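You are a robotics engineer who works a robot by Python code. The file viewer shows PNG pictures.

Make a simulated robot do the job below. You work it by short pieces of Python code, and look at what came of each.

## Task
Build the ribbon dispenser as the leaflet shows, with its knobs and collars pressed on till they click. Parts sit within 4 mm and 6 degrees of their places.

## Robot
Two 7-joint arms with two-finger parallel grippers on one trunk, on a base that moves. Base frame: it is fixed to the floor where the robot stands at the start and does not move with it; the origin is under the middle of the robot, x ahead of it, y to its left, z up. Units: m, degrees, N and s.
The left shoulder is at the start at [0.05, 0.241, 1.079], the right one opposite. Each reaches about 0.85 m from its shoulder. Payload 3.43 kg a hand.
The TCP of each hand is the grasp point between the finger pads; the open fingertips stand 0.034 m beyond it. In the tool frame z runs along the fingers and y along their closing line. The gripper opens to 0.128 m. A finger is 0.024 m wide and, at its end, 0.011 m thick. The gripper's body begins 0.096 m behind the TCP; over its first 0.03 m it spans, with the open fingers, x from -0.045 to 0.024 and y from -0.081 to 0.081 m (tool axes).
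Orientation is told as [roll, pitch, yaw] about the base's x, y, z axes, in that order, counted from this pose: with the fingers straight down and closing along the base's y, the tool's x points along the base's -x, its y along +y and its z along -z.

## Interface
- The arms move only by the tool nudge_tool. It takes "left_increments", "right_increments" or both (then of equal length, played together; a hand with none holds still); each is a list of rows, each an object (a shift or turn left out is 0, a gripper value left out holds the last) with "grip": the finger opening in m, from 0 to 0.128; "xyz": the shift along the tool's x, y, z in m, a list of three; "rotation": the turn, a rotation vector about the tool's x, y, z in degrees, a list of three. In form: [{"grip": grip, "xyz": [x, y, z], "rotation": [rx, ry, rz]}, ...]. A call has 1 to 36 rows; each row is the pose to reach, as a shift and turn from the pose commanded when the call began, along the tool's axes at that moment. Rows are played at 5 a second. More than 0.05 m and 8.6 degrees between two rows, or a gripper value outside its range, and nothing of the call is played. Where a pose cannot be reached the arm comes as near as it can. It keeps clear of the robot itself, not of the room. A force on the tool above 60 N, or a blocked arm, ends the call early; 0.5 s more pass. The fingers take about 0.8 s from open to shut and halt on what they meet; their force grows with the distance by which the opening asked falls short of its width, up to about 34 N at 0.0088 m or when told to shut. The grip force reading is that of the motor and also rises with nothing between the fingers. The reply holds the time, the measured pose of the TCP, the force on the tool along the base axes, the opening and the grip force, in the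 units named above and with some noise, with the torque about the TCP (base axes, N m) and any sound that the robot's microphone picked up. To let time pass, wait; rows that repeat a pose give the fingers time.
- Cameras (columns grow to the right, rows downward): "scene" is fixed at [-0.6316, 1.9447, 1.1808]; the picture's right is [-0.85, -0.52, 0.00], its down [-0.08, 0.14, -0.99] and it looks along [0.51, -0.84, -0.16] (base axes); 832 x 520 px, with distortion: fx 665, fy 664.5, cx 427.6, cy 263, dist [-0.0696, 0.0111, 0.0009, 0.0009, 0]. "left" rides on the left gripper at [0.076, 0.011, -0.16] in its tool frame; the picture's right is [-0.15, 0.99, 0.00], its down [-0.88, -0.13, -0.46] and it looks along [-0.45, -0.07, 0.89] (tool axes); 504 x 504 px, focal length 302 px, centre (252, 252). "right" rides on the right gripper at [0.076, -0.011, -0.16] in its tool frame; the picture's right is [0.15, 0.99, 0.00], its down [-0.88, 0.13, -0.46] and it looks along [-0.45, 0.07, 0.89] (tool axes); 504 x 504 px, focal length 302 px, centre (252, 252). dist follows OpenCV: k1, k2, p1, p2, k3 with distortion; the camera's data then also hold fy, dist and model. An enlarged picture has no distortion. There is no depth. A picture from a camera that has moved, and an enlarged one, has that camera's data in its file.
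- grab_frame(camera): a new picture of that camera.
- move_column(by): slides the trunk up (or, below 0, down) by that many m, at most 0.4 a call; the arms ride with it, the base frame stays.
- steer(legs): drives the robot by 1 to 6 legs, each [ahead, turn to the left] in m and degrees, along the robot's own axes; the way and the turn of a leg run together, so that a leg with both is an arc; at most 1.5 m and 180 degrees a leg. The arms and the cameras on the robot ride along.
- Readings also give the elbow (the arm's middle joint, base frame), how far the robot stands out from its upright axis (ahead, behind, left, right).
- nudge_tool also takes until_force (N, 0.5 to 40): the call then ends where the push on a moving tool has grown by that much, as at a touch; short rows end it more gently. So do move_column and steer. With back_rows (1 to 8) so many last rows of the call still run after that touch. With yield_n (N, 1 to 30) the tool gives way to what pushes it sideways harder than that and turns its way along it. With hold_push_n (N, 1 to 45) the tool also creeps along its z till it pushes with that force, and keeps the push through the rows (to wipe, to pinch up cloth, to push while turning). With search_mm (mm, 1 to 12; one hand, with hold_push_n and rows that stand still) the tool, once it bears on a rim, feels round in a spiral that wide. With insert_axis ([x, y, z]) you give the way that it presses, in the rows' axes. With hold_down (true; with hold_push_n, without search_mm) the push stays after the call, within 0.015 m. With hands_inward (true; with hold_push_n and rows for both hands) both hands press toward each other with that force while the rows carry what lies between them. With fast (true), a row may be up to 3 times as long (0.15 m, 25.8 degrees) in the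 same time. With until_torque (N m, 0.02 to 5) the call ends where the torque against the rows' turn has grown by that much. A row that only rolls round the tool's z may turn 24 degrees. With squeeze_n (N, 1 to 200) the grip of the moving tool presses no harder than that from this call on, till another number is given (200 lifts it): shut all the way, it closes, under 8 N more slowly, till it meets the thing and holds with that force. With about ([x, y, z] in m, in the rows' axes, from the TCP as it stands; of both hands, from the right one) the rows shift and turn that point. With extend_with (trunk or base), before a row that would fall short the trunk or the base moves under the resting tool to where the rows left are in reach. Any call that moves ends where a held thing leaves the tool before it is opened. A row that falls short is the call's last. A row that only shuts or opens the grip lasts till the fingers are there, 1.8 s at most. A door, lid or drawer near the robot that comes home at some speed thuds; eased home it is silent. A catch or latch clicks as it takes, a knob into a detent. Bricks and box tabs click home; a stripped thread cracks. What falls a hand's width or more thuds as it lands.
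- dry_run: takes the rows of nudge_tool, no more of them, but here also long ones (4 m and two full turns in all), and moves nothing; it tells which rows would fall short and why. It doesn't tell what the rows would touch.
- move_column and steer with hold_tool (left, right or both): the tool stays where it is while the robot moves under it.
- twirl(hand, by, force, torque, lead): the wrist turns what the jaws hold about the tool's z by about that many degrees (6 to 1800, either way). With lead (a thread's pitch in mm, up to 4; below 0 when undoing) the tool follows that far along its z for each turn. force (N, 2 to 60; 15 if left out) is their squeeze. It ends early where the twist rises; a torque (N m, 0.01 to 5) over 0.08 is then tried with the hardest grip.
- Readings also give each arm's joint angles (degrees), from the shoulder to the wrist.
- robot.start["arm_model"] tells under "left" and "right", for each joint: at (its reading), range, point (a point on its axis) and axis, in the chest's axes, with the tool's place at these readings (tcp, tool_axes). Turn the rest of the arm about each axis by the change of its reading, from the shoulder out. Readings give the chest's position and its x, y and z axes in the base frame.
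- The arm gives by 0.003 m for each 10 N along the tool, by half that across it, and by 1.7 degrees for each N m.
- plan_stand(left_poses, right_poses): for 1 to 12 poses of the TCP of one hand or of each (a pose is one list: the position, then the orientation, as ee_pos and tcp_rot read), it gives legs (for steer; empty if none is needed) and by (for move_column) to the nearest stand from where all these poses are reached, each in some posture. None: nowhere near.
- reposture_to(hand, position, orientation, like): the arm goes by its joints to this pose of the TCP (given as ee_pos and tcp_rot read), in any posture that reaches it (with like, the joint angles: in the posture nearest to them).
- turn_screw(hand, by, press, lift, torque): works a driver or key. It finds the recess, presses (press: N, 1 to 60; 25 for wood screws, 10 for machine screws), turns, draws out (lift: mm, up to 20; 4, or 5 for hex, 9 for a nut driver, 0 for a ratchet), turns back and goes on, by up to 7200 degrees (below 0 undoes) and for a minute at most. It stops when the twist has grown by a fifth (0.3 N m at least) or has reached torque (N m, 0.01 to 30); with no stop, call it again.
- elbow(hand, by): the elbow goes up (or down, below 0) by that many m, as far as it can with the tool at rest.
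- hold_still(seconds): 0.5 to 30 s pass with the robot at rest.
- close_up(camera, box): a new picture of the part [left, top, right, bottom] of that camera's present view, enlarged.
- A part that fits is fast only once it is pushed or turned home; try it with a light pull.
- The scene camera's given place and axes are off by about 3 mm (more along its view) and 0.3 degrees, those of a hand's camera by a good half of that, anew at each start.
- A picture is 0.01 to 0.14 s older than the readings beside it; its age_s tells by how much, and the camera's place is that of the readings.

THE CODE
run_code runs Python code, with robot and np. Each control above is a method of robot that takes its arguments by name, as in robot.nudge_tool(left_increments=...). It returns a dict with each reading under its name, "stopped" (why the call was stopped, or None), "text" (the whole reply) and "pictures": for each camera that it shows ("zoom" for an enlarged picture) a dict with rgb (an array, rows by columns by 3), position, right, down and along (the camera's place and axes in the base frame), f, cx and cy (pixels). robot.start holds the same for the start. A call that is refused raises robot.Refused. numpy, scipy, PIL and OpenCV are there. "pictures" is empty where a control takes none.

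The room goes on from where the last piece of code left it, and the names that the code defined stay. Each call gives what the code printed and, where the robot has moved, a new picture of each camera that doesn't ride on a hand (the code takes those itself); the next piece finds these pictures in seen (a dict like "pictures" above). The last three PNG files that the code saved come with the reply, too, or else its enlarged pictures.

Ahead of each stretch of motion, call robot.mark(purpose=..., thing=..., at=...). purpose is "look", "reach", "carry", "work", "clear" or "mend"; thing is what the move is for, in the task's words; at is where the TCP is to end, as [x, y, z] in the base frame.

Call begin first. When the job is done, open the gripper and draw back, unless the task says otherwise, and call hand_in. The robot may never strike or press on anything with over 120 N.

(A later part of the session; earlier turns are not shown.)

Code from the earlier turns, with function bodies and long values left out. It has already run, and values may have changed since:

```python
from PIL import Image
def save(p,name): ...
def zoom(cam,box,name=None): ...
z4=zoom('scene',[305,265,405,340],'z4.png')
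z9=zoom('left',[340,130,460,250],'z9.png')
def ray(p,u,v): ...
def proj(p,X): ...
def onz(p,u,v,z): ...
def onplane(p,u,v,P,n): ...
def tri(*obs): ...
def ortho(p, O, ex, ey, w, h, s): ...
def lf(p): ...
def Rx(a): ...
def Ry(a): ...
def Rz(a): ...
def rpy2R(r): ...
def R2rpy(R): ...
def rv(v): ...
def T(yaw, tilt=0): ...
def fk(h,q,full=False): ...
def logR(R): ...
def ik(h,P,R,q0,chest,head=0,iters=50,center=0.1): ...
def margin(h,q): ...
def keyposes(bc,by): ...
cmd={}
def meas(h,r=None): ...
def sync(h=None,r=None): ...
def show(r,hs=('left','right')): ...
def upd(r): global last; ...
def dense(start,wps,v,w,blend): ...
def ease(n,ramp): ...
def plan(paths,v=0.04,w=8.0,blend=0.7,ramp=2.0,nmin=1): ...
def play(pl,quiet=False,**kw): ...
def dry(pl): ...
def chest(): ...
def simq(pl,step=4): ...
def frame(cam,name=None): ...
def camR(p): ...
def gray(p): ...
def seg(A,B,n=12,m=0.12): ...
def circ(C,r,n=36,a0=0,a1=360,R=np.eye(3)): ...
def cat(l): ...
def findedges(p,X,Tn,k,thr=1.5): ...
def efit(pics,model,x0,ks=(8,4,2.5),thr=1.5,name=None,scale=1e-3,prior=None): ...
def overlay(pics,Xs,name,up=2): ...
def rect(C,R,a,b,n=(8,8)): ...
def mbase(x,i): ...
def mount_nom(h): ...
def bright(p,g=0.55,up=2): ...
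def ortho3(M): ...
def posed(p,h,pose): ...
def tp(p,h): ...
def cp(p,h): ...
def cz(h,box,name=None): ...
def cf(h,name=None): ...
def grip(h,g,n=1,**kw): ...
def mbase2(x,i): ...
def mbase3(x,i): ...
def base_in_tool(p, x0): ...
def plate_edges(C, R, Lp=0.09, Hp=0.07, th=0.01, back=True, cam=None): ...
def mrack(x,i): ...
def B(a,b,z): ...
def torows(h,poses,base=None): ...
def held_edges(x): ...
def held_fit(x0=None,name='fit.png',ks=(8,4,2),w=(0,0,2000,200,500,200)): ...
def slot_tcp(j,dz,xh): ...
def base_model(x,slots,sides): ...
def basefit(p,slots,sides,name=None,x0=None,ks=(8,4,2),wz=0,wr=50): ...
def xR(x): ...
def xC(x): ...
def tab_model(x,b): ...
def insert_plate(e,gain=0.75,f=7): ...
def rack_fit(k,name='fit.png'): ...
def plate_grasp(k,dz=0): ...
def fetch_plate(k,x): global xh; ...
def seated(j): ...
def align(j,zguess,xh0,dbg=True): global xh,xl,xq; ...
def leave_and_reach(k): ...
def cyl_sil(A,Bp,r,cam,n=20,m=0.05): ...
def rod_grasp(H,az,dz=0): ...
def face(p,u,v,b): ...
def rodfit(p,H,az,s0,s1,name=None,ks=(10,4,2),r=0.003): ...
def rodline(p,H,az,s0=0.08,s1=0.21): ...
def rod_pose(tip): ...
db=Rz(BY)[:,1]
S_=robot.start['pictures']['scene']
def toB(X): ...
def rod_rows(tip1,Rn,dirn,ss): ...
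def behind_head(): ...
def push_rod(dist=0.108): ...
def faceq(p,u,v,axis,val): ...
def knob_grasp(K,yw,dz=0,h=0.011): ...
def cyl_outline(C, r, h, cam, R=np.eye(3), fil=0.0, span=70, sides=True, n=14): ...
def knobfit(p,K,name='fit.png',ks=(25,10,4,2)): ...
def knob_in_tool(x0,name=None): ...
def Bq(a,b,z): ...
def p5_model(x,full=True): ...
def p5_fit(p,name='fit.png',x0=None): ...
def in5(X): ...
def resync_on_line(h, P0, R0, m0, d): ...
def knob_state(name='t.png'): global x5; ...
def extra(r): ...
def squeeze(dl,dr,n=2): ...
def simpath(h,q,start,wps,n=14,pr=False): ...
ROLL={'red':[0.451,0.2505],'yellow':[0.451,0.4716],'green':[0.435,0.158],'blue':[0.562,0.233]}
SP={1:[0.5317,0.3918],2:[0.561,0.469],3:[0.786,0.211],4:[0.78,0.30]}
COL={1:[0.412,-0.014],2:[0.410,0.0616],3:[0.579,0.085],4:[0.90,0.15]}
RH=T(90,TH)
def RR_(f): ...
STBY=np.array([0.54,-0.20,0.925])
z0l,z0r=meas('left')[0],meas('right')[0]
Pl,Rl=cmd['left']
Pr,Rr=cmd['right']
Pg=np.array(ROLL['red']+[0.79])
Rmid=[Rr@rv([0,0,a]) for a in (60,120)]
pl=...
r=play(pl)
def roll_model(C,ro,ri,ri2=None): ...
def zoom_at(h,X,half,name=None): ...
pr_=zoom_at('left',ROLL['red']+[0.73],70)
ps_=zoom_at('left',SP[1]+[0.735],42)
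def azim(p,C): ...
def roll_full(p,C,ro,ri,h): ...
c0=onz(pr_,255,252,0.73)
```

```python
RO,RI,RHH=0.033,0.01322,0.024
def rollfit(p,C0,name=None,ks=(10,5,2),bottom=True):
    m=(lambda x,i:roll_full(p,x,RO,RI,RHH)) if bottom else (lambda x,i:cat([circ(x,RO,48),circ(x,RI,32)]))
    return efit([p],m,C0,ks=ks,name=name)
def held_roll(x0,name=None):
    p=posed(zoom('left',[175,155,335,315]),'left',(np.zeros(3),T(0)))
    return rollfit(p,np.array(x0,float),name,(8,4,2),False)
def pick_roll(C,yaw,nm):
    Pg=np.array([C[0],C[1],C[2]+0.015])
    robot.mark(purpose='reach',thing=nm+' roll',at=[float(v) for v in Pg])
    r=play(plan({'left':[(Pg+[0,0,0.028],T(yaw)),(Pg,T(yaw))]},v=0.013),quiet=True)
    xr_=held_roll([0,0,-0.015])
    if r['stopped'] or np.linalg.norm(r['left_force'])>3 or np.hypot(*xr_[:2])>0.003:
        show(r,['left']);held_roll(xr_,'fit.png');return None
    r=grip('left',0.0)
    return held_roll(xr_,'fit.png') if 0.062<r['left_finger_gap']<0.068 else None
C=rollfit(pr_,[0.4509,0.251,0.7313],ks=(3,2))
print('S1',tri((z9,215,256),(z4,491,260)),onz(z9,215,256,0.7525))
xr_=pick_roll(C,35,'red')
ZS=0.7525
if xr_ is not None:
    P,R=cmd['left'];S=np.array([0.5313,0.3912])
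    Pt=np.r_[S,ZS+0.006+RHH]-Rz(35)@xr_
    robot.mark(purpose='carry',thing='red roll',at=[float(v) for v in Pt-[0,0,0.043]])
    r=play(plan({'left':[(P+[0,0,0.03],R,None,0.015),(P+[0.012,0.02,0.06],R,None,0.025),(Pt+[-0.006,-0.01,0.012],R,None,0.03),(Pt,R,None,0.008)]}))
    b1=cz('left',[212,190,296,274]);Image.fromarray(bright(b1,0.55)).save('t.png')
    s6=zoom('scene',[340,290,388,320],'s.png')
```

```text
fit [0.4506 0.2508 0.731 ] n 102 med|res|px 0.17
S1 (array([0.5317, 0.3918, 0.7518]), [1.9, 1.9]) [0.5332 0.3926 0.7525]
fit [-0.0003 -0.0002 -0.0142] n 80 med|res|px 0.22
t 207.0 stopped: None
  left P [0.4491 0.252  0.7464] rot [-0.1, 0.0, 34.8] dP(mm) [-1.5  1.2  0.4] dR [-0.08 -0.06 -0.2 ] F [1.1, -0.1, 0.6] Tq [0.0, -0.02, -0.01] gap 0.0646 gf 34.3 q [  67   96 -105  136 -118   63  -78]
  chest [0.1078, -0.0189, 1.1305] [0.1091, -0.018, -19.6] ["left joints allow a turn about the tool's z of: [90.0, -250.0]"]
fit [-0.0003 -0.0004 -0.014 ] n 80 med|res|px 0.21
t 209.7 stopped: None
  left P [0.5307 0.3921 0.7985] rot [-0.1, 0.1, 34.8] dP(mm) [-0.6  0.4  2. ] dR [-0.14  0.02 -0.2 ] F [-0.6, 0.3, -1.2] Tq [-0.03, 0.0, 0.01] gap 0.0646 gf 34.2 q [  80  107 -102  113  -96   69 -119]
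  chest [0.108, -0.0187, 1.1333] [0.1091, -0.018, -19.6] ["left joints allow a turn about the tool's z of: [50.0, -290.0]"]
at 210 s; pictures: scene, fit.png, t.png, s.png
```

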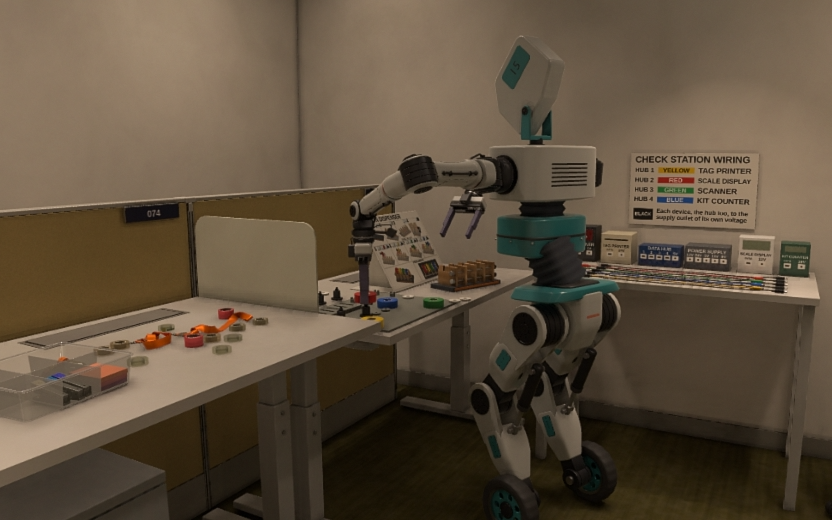

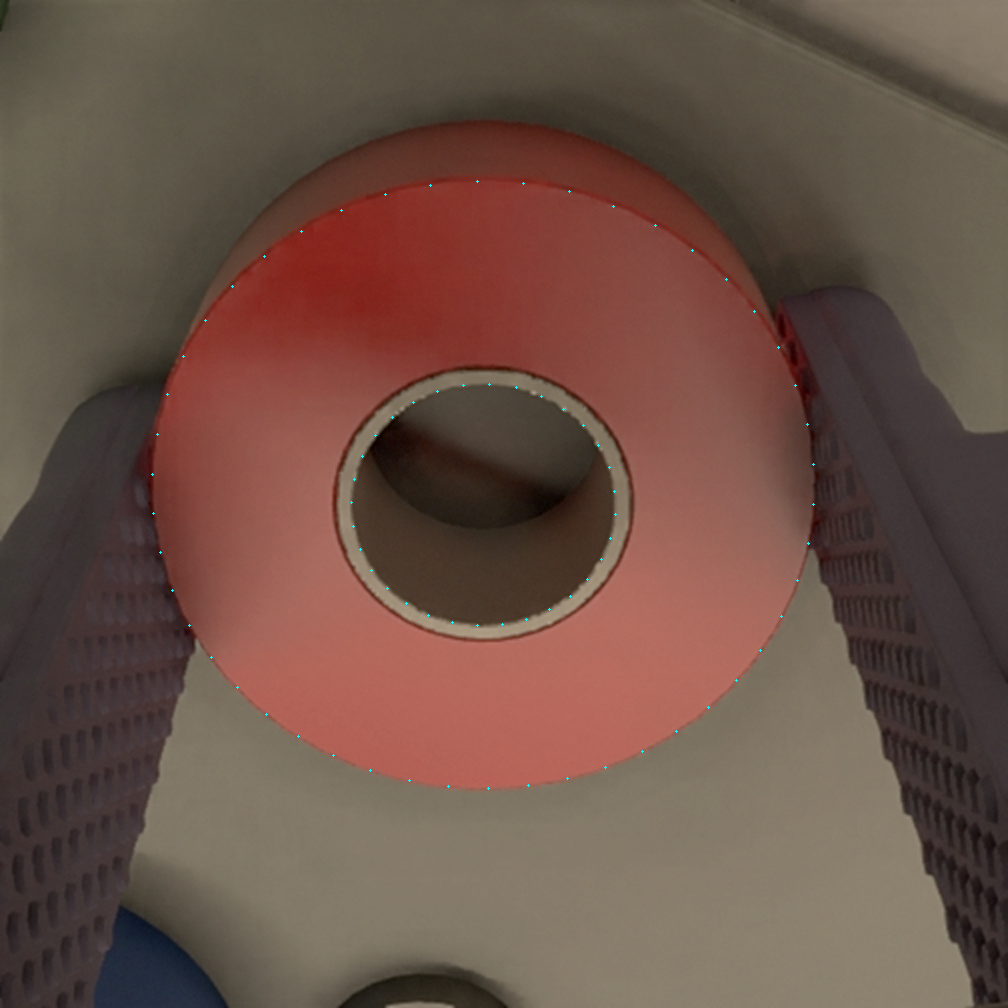

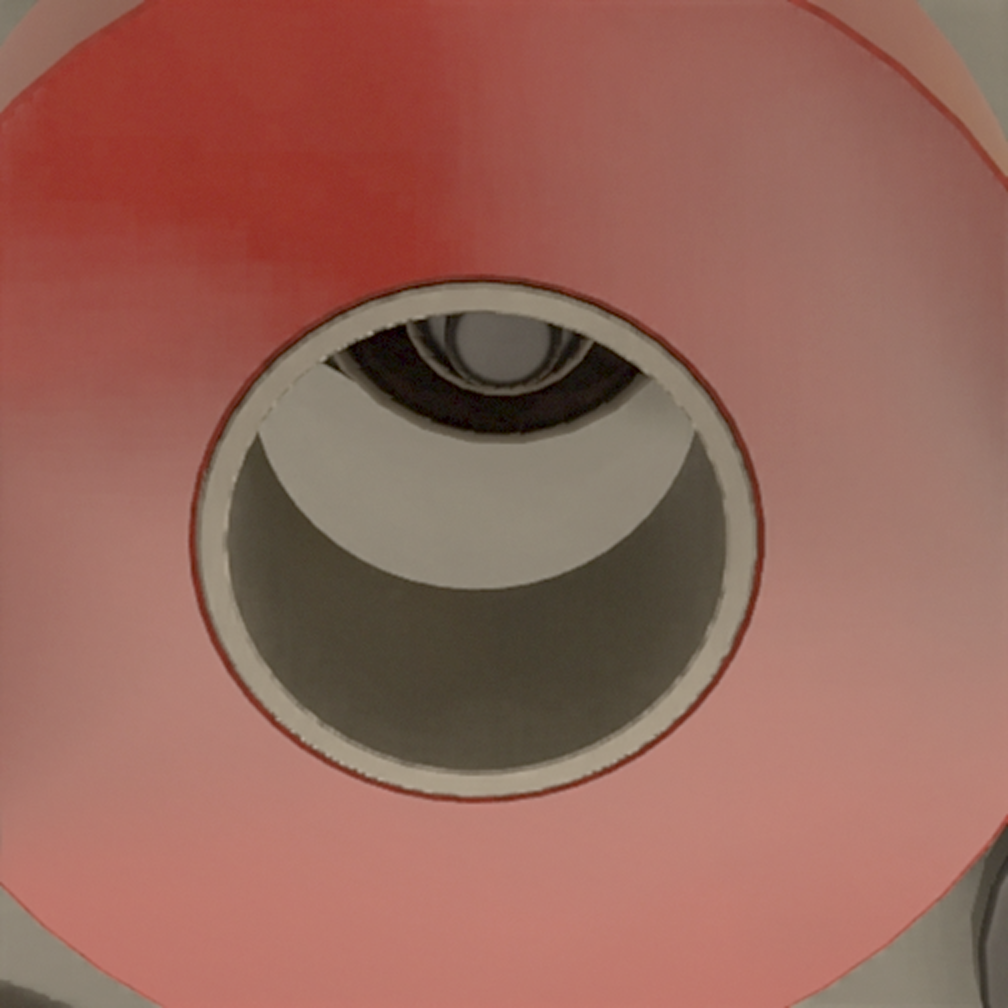

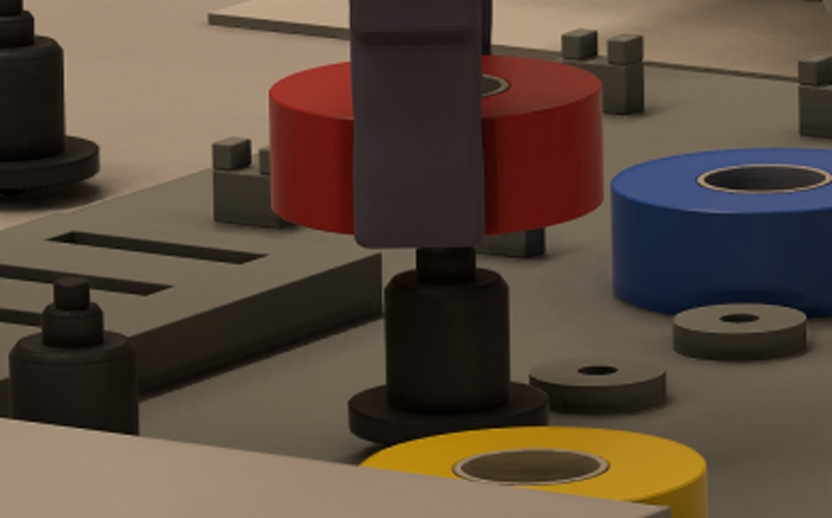

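```python
def side(p,u,v,S):
    n=np.array(p['along'])*[1,1,0];n/=np.linalg.norm(n);X=onplane(p,u,v,[S[0],S[1],0],n)
    return np.round([(X[:2]-S)@np.array(p['right'])[:2]*1000,X[2]*1000],1)
for nm,u,v in [('roll L top',270,92),('roll R top',602,88),('roll L bot',273,208),('roll R bot',604,204),('hub L',385,287),('hub R',509,285),('hub top',446,277),('hub Lb',387,401),('hub Rb',511,399),('flange L',348,404),('flange Lb',349,424),('flange R',549,402)]:
    print(nm,side(s6,u,v,S))
for nm,u,v in [('S2 stub top',72,283),('S2 step top',73,308),('S2 hub top',73,341),('hub L',9,358),('hub R',137,355),('step L',42,325),('step R',104,323),('stub L',54,295),('stub R',90,295)]:
    print(nm,side(s6,u,v,np.array(SP[2])))
P,R=cmd['left'];xr2=held_roll(xr_)
for z in (0.7525,0.755): print(z,(Rz(-35)@(onz(b1,502/2,340/2,z)-P)-xr2)*1000)
```

```text
roll L top [-33.  777.8]
roll R top [ 33.1 778.6]
roll L bot [-32.8 754.2]
roll R bot [ 33.2 755. ]
hub L [-10.7 738.1]
hub R [ 14.  738.5]
hub top [  1.5 740.1]
hub Lb [-10.7 714.8]
hub Rb [ 14.1 715.2]
flange L [-18.5 714.1]
flange Lb [-18.4 710. ]
flange R [ 21.7 714.6]
S2 stub top [ -0.5 750.6]
S2 step top [ -0.4 745.6]
S2 hub top [ -0.6 739. ]
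hub L [-13.1 735.6]
hub R [ 11.8 736.2]
step L [ -6.5 742.2]
step R [  5.5 742.6]
stub L [ -4.1 748.2]
stub R [  2.9 748.2]
fit [-0.0003 -0.0004 -0.0138] n 79 med|res|px 0.26
0.7525 [  0.073    1.6199 -30.1951]
0.755 [ -0.8649   1.7426 -27.6951]
at 210 s; pictures: 379_zoom.png
```

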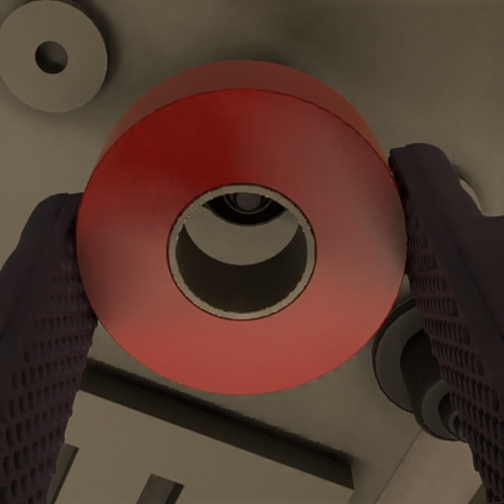

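```python
P,R=cmd['left'];d=Rz(35)@[-0.0014,0.0018,0]
r=play({'left':[(P+d*f-[0,0,z],R,None) for f,z in [(0.6,0.002),(1,0.006),(1,0.010),(1,0.012)]]})
def stubfit(p,C0,name=None,ks=(8,4,2),r=0.0029):
    # far half of the stub's top outline and the whole light top face
    return efit([p],lambda x,i:circ([x[0],x[1],C0[2]],x[2],28),[C0[0],C0[1],r],ks=ks,name=name,thr=0.8)
b1=cz('left',[212,190,296,274]);Image.fromarray(bright(b1,0.55)).save('t.png')
s6=zoom('scene',[340,290,388,320],'s.png')
```

```text
t 210.8 stopped: None
  left P [0.5288 0.3941 0.7846] rot [-0.1, 0.0, 34.8] dP(mm) [-0.3  1.7  0.1] dR [-0.08 -0.06 -0.2 ] F [-0.1, 0.2, -0.1] Tq [-0.01, -0.04, -0.02] gap 0.0646 gf 33.6 q [  79  107 -103  113  -96   67 -118]
  chest [0.108, -0.0187, 1.1333] [0.1091, -0.018, -19.6] ["left joints allow a turn about the tool's z of: [50.0, -290.0]"]
at 211 s; pictures: scene, t.png, s.png
```

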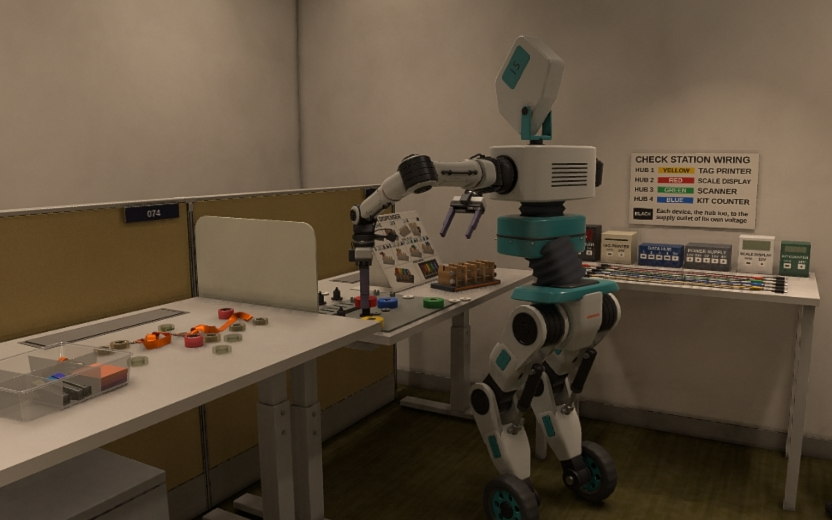

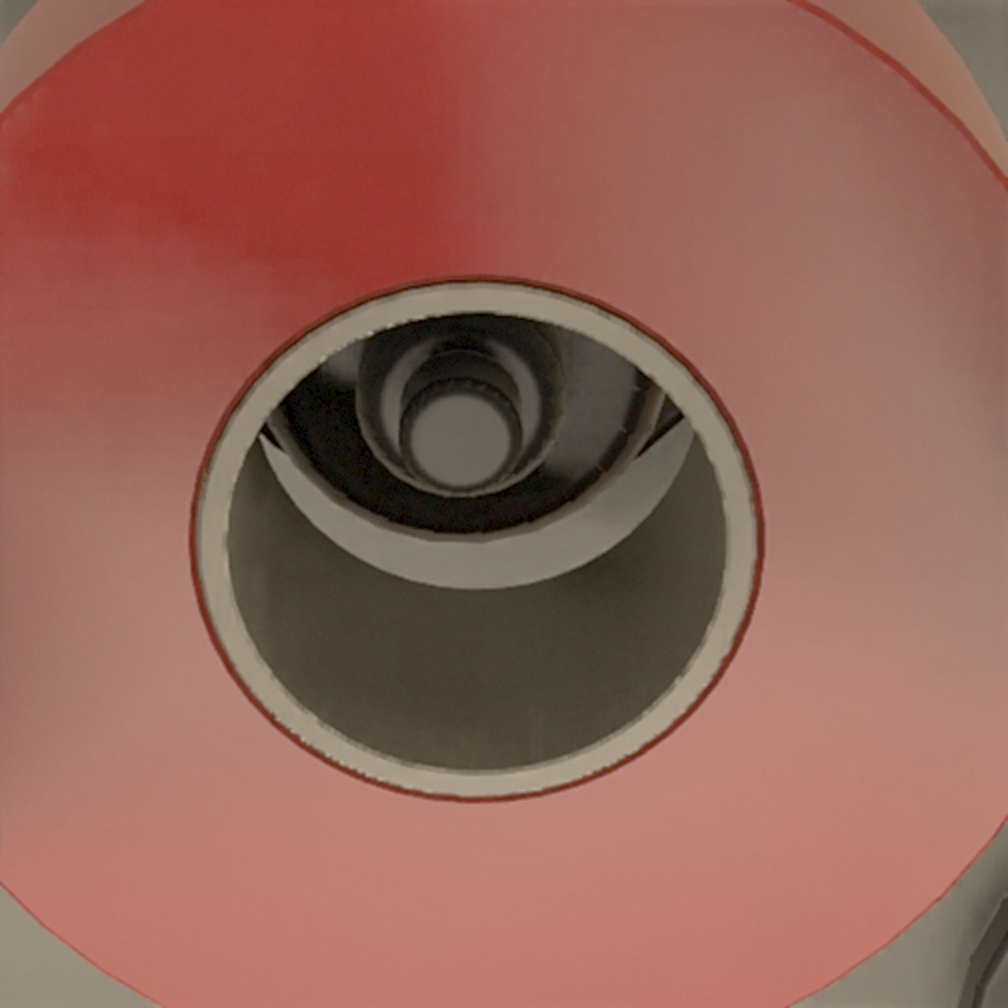

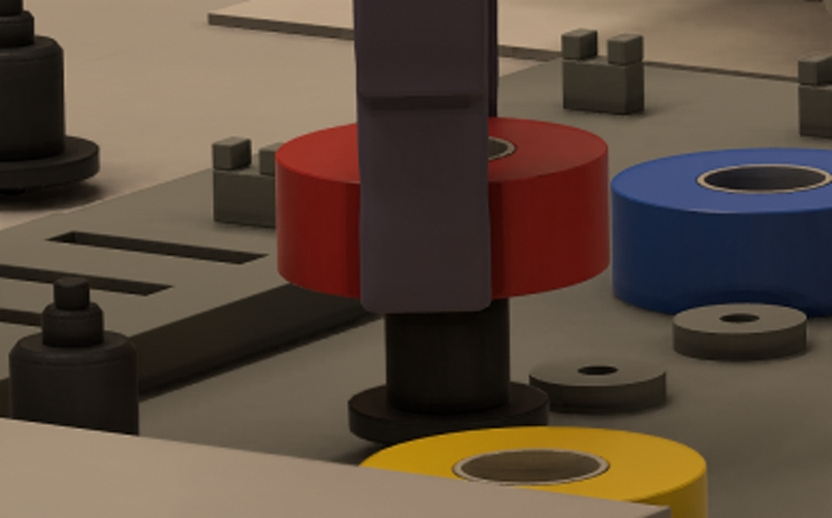

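```python
P,R=cmd['left'];ztop=P[2]+xr2[2]
print(side(s6,276,155,S),side(s6,608,150,S),side(s6,279,271,S),side(s6,610,267,S))
off=Rz(-35)@(onz(b1,461/2,439/2,ztop-0.0139)-P)-xr2;print(off*1000)
def lower_roll(off,yaw,dist,f=3):
    P,R=cmd['left'];d=Rz(yaw)@[off[0]*0.8,off[1]*0.8,0]
    zs=[0.0005,0.002,0.004,0.006]+list(np.linspace(0.010,dist-0.003,5))+[dist-0.001,dist+0.0005]
    z0_=meas('left')[0][2]
    r=play({'left':[(P+d-[0,0,z],R,None) for z in zs]},until_force=f)
    if r['stopped']: cmd['left']=(P+d-[0,0,z0_-meas('left')[0][2]],R)
    print('sank',(z0_-meas('left')[0][2])*1000,extra(r));return r
if np.hypot(*off[:2])<0.0015:
    r=lower_roll(off,35,0.0268)
    b1=cz('left',[212,190,296,274]);Image.fromarray(bright(b1,0.55)).save('t.png')
    s6=zoom('scene',[340,290,388,320],'s.png')
```

```text
[-32. 765.] [ 34.1 766. ] [-31.8 741.4] [ 34.2 742.2]
[ -0.5638  -0.6896 -13.9   ]
t 213.3 stopped: None
  left P [0.5291 0.3935 0.7586] rot [-0.1, 0.0, 34.8] dP(mm) [0.  1.9 1.4] dR [-0.08 -0.06 -0.2 ] F [0.9, -0.3, -0.7] Tq [-0.01, 0.0, -0.02] gap 0.0646 gf 34.2 q [  77  104 -106  110  -98   61 -117]
  chest [0.1081, -0.0187, 1.1333] [0.1091, -0.018, -19.6] ["left joints allow a turn about the tool's z of: [50.0, -290.0]"]
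sank 25.99999999999991 []
at 213 s; pictures: scene, t.png, s.png
```

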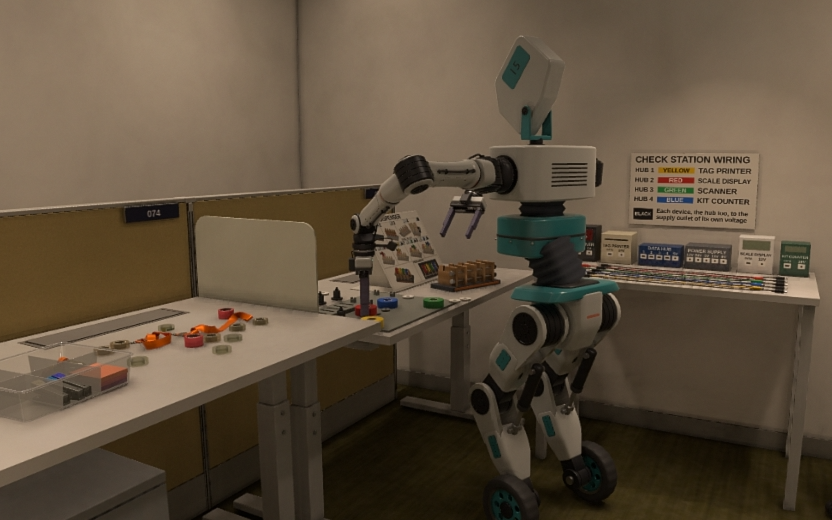

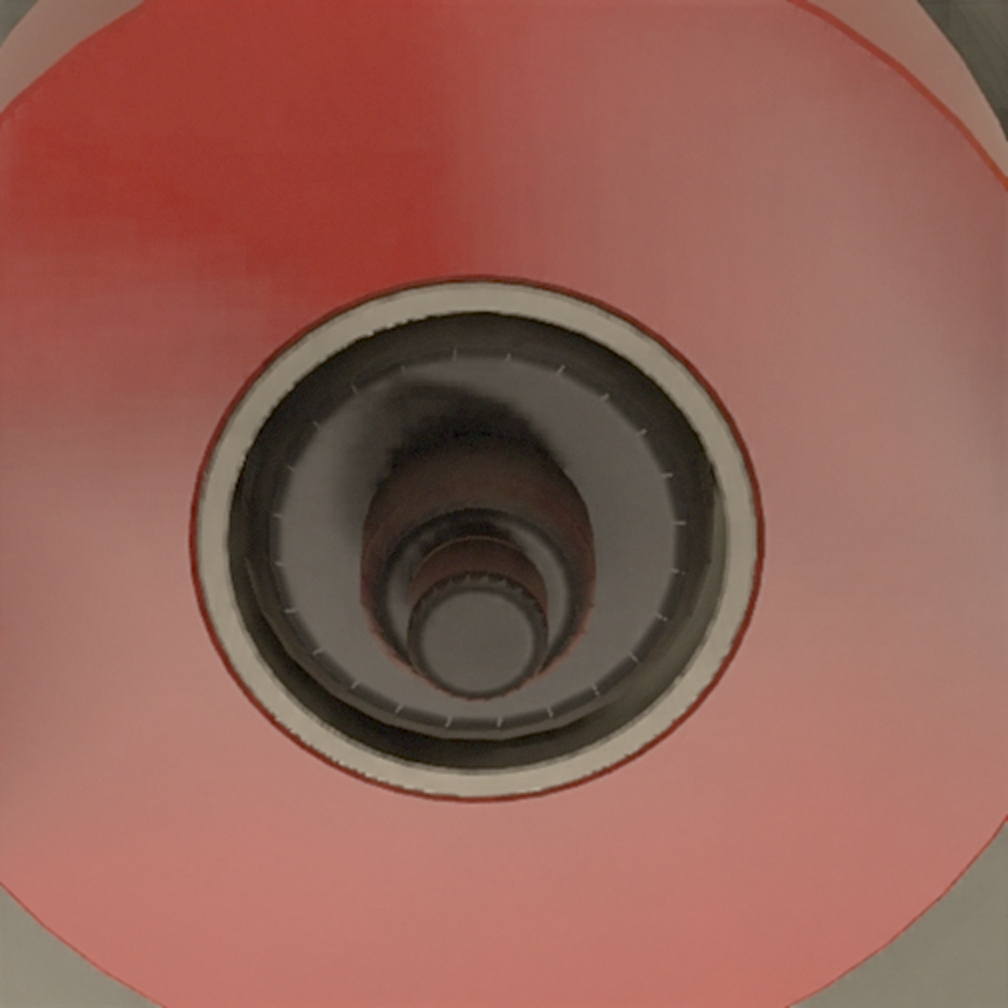

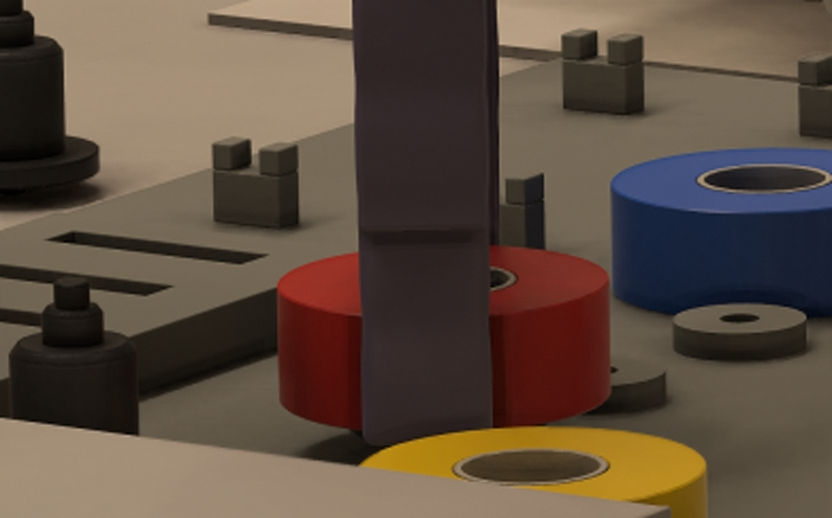

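```python
P,R=cmd['left']
robot.mark(purpose='clear',thing='red roll',at=[float(v) for v in P+[0,0,0.04]])
r=play({'left':[(P-[0,0,0.001],R,None),(P-[0,0,0.001],R,None),(P-[0,0,0.001],R,0.082),(P-[0,0,0.001],R,0.082)]})
def roll_pose(p,C0,name=None):
    return efit([p],lambda x,i:cat([circ(x[:3],RO,48,R=Rx(x[3]*1000)@Ry(x[4]*1000)),circ(x[:3],RI,32,R=Rx(x[3]*1000)@Ry(x[4]*1000))]),[*C0,0,0],ks=(8,4,2),name=name)
b2=cz('left',[175,155,335,315]);P,R=cmd['left']
xs=roll_pose(b2,P+Rz(35)@xr2,'fit.png')
b1=cz('left',[212,190,296,274])
s6=zoom('scene',[340,290,388,320],'s.png')
```

```text
t 214.6 stopped: None
  left P [0.5277 0.3914 0.7564] rot [-0.1, 0.0, 34.8] dP(mm) [-1.4 -0.2  0.2] dR [-0.08 -0.06 -0.2 ] F [2.5, -0.7, 0.0] Tq [0.01, 0.02, -0.01] gap 0.0818 gf 0.1 q [  76  104 -107  111  -98   61 -117]
  chest [0.108, -0.0187, 1.1333] [0.1091, -0.018, -19.6] ["left joints allow a turn about the tool's z of: [50.0, -290.0]"]
fit [ 0.5292  0.3912  0.7432 -0.0001 -0.0003] n 80 med|res|px 0.26
at 215 s; pictures: scene, fit.png, s.png
```

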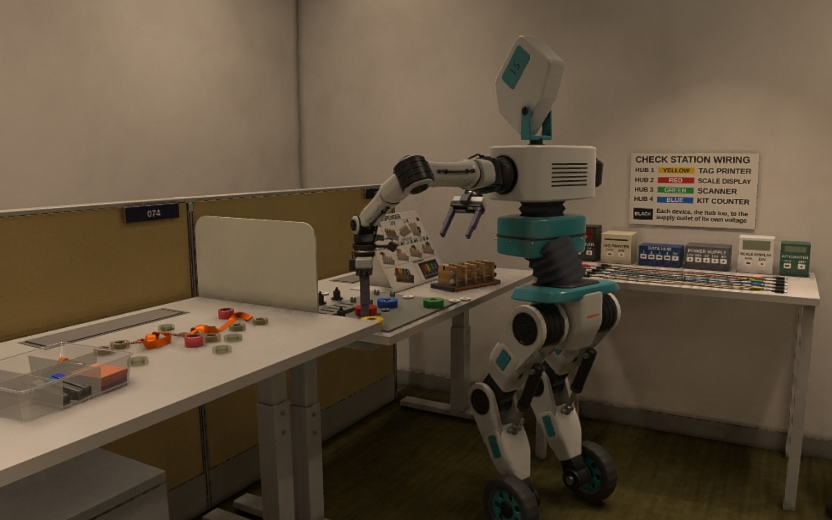

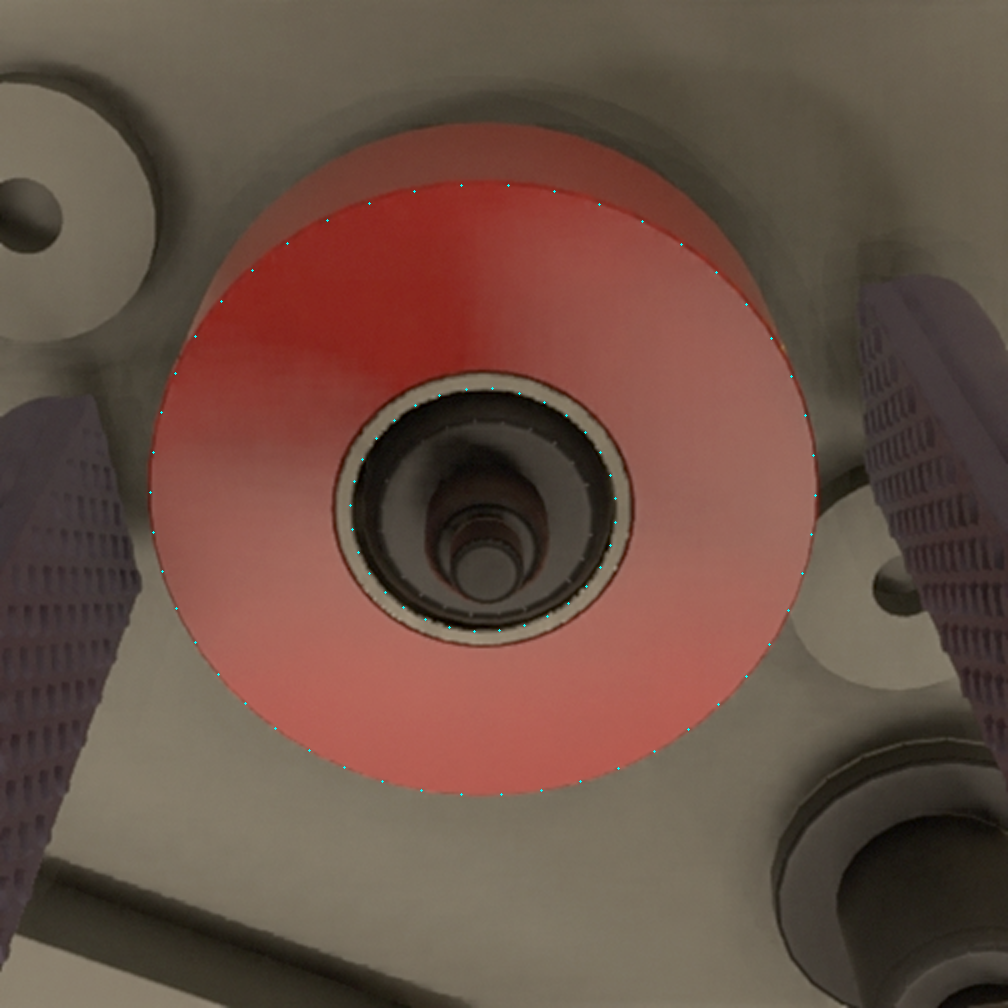

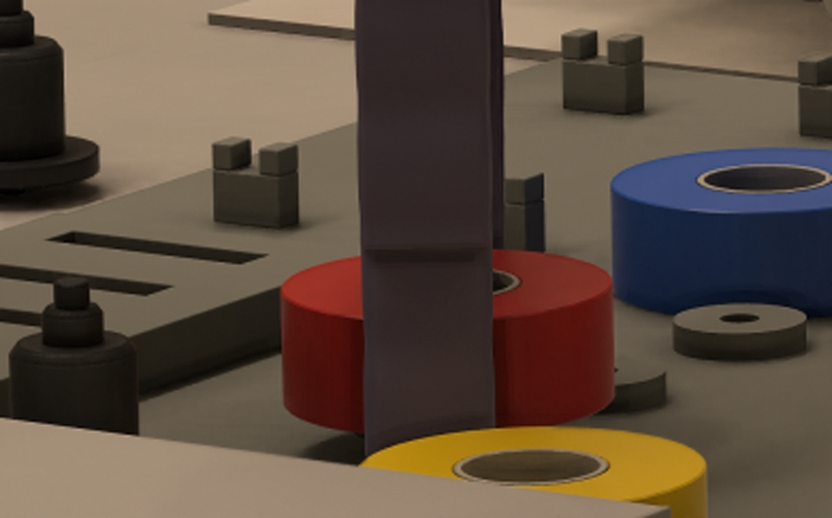

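```python
P,R=cmd['left'];SPOOL=xs[:3].copy()
stub=onz(b1,*proj(b1,onz(b2,486/2,573/2,SPOOL[2]+0.0127)),SPOOL[2]+0.0127);print('stub',stub)
CO,CI,CH=0.020,0.0062,0.007
def collar_model(p,C,ro=None,ri=None,h=None,bottom=True):
    ro=ro or CO;ri=ri or CI;h=h or CH;az=azim(p,C)
    E=[circ(C,ro,48),circ(C,ri,24)]
    if bottom:E.append(circ(C-[0,0,h],ro,12,az-40,az+40))
    return cat(E)
def to_collar(Cxy,yaw,zc=0.715,nm='collar',via=None):
    P,R=cmd['left'];Pg=np.array([Cxy[0],Cxy[1],zc+0.028+0.024])
    robot.mark(purpose='reach',thing=nm,at=[float(v) for v in Pg-[0,0,0.024]])
    dirv=np.r_[(Pg-P)[:2],0];dirv/=np.linalg.norm(dirv)
    wps=[(P+[0,0,0.03],R,None,0.015),(P+[0,0,0.055]+dirv*0.012,R,None,0.025)]+(via or [])+[(Pg+[0,0,0.035]-dirv*0.02,T(yaw),0.056),(Pg,T(yaw),None,0.018)]
    r=play(plan({'left':wps}))
    return zoom_at('left',[Cxy[0],Cxy[1],zc],45)
pc=to_collar(COL[3],35)
xc=efit([pc],lambda x,i:collar_model(pc,x[:3],CO,x[3],x[4]),[*COL[3],0.715,0.0062,0.007],ks=(25,10,4,2),name='fit.png')
```

```text
stub [0.5294 0.3917 0.7559]
t 217.9 stopped: None
  left P [0.578  0.0838 0.7672] rot [0.2, -0.1, 34.9] dP(mm) [-1.  -1.2  0.2] dR [ 0.22  0.03 -0.1 ] F [-0.1, 0.1, 0.1] Tq [0.02, 0.0, -0.02] gap 0.056 gf 0.1 q [  78   56  -99  111 -104   75  -68]
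  chest [0.1087, -0.0201, 1.1294] [0.1091, -0.018, -19.6] ["left joints allow a turn about the tool's z of: [100.0, -240.0]"]
fit [0.5796 0.0853 0.7171 0.0062 0.    ] n 84 med|res|px 0.12
at 218 s; pictures: scene, fit.png
```

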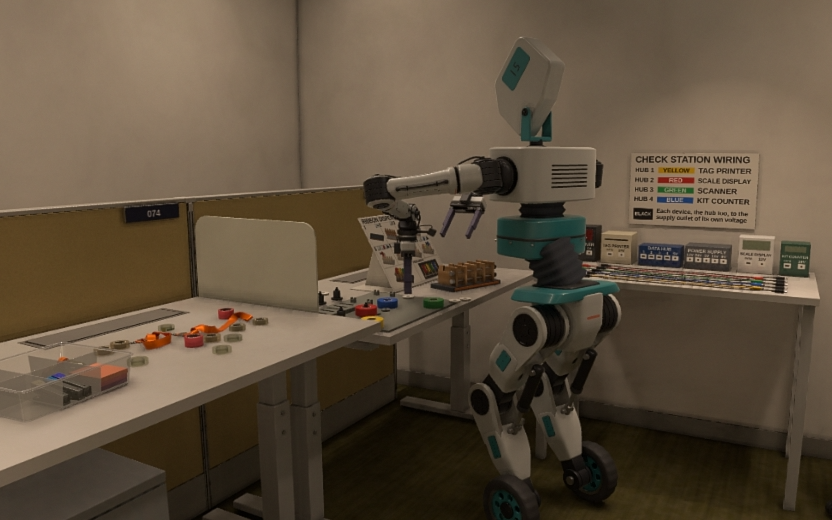

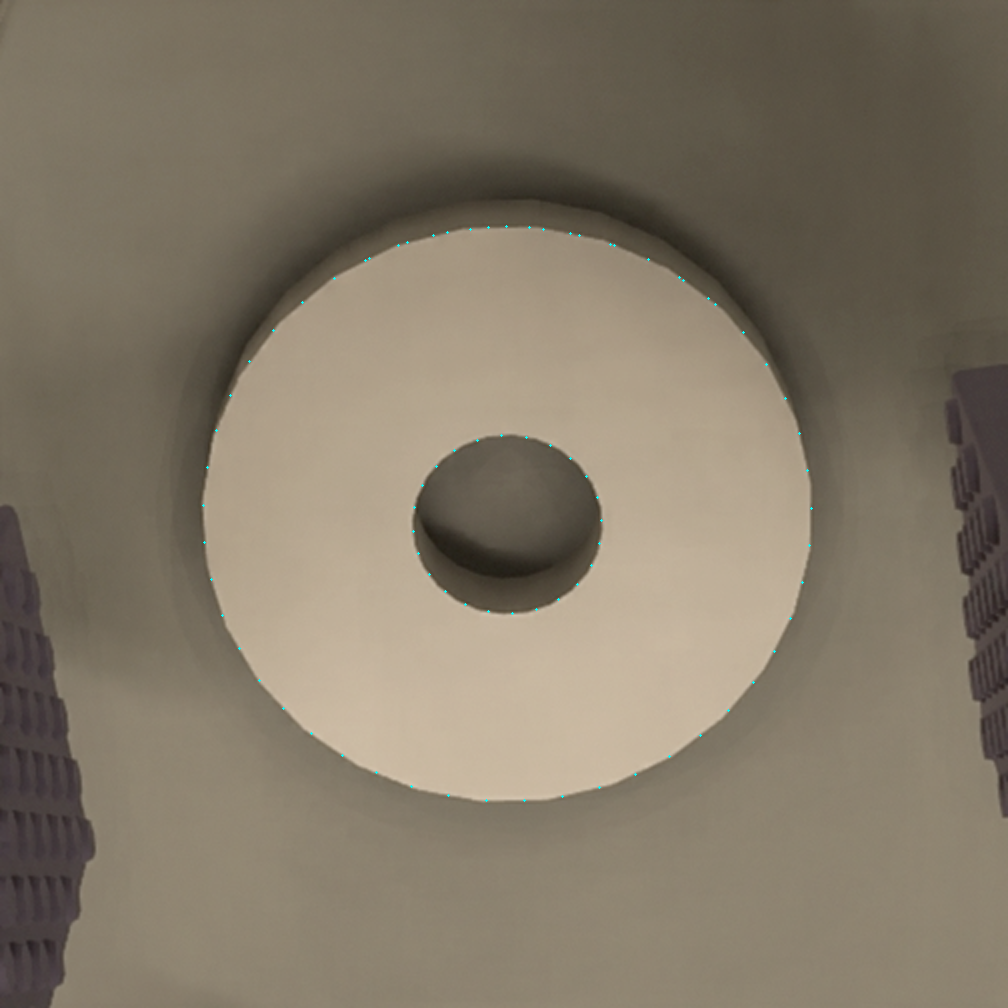

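```python
CO=0.01992;CI=0.00618
def collarfit(p,C0,name=None,ks=(10,4,2)):
    return efit([p],lambda x,i:collar_model(p,x,bottom=False),C0,ks=ks,name=name)
def held_collar(x0,name=None,tilt=0):
    p=posed(zoom('left',[205,170,305,270]),'left',(np.zeros(3),T(0,tilt)))
    return collarfit(p,np.array(x0,float),name,(12,5,2))
Cc=collarfit(pc,xc[:3],ks=(3,2))
Pg=Cc+[0,0,0.034-0.0055]
r=play(plan({'left':[(Pg,T(35))]},v=0.005,ramp=1),until_force=2.5)
xc_=held_collar([0,0,-0.0285],'fit.png')
u,v=proj(S_,Cc);s6=zoom('scene',[int(u-20),int(v-12),int(u+20),int(v+13)],'s.png')
```

```text
fit [0.5793 0.0852 0.718 ] n 72 med|res|px 0.16
t 219.5 stopped: None
  left P [0.5777 0.0858 0.7468] rot [0.1, -0.1, 34.9] dP(mm) [-1.6  0.6  0.3] dR [ 0.14 -0.02 -0.1 ] F [-0.2, -0.9, 0.2] Tq [0.02, 0.04, 0.01] gap 0.056 gf 0.1 q [  76   56 -100  109 -106   73  -68]
  chest [0.1087, -0.0201, 1.1294] [0.1091, -0.018, -19.6] ["left joints allow a turn about the tool's z of: [100.0, -240.0]"]
fit [-0.0006 -0.0004 -0.029 ] n 72 med|res|px 0.2
at 220 s; pictures: scene, fit.png, s.png
```

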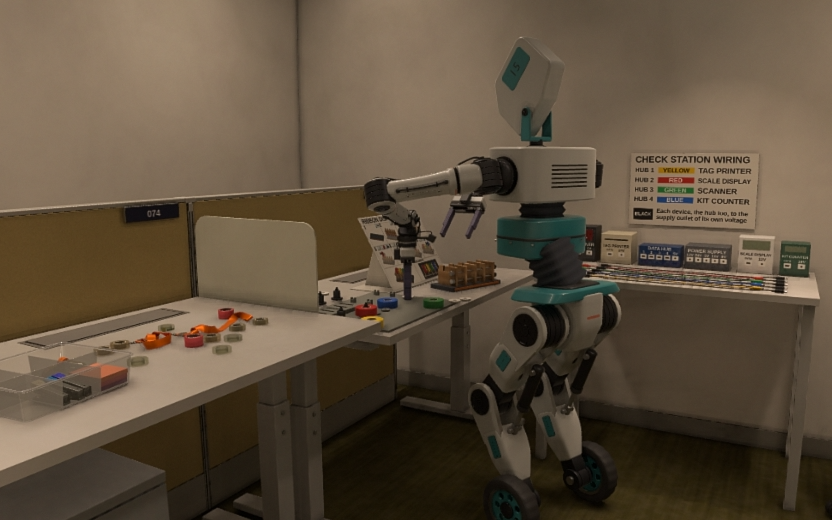

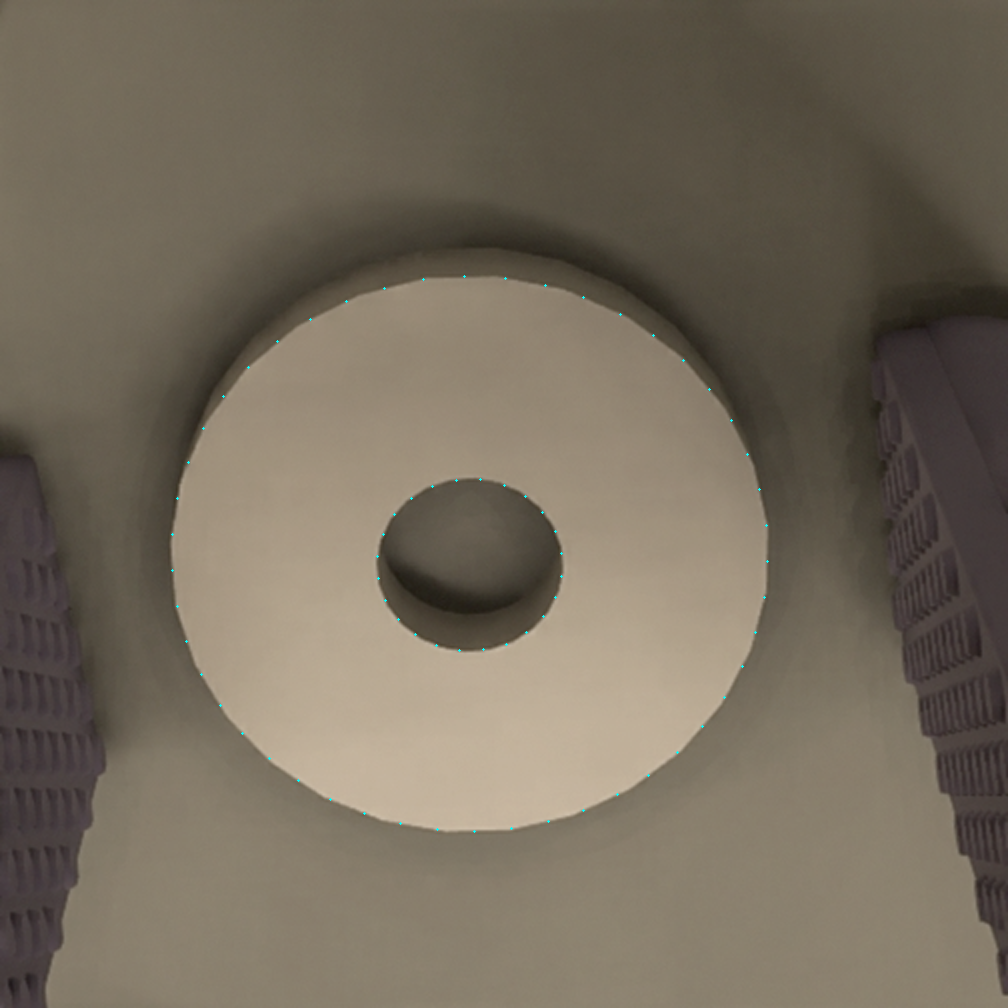

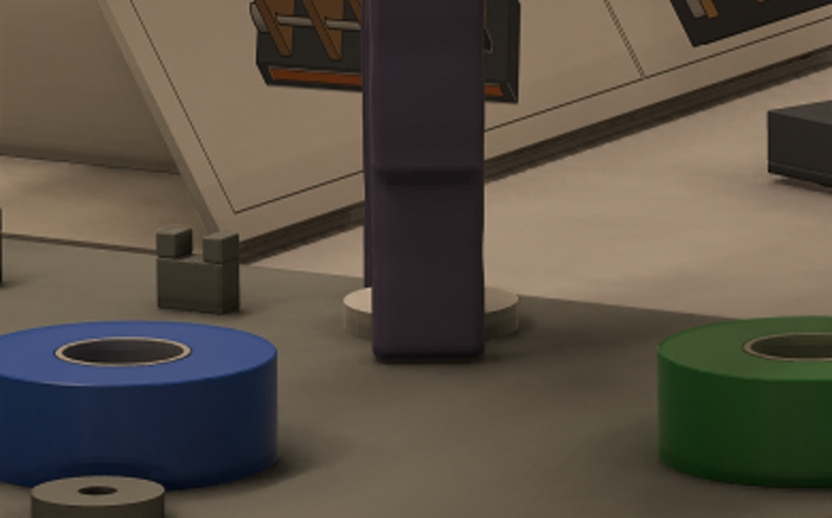

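```python
def roll_under(p,C0,name=None):
    az=azim(p,C0)
    m=lambda x,i:cat([circ(x,RO,24,az-55,az+55),circ(x,RO,20,az+135,az+225),circ(x-[0,0,RHH],RO,12,az-35,az+35)])
    return efit([p],m,C0,ks=(12,5,2),name=name,prior=lambda x:np.array([(x[2]-C0[2])*500]))
def carry_collar(stub,SPOOL,yaw,xc_,tilt=0,via=None):
    P,R=cmd['left'];Rt=T(yaw,tilt)
    Pt=stub+[0,0,CH+0.004]-Rz(yaw)@xc_
    robot.mark(purpose='carry',thing='collar',at=[float(v) for v in Pt-[0,0,0.0155]])
    dirv=np.r_[(Pt-P)[:2],0];dirv/=np.linalg.norm(dirv)
    r=play(plan({'left':[(P+[0,0,0.025],R,None,0.015),(P+[0,0,0.06]+dirv*0.02,R,None,0.025)]+(via or [])+[(Pt+[0,0,0.02]-dirv*0.015,Rt),(Pt,Rt,None,0.008)]}))
    x2=held_collar(xc_,None,tilt);p=cz('left',[180,140,330,290])
    Cr=roll_under(p,SPOOL,'fit.png');P,R=cmd['left']
    off=(Cr+stub-SPOOL)-(P+Rz(yaw)@x2);print('stub top from collar top centre',off*1000)
    return off,x2
r=grip('left',0.0)
xc_=held_collar(xc_)
if 0.036<r['left_finger_gap']<0.041:
    off,xc_=carry_collar(stub,SPOOL,35,xc_)
    s6=zoom('scene',[340,290,388,320],'s.png')
```

```text
t 220.6 stopped: None
  left P [0.5793 0.0851 0.7473] rot [0.1, -0.1, 34.9] dP(mm) [ 0.  -0.1  0.8] dR [ 0.14 -0.02 -0.1 ] F [-0.4, -0.8, 0.6] Tq [0.03, -0.01, -0.03] gap 0.0383 gf 33.8 q [  76   55 -100  109 -106   73  -68]
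  chest [0.1087, -0.0201, 1.1294] [0.1091, -0.018, -19.6] ["left joints allow a turn about the tool's z of: [100.0, -240.0]"]
fit [-0.0005 -0.0002 -0.0286] n 72 med|res|px 0.24
t 224.3 stopped: None
  left P [0.5291 0.3918 0.796 ] rot [0.1, -0.1, 34.9] dP(mm) [-0.6 -0.4  0.5] dR [ 0.14 -0.02 -0.1 ] F [0.2, -0.1, 0.2] Tq [-0.02, 0.01, 0.02] gap 0.0383 gf 34.2 q [  79  107 -101  114  -96   69 -118]
  chest [0.1093, -0.0188, 1.1311] [0.1091, -0.018, -19.6] ["left joints allow a turn about the tool's z of: [50.0, -290.0]"]
fit [-0.0005 -0.0002 -0.0287] n 72 med|res|px 0.19
fit [0.5286 0.3915 0.7429] n 55 med|res|px 0.43
stub top from collar top centre [ -0.5441   0.2805 -11.2568]
at 224 s; pictures: scene, fit.png, s.png
```

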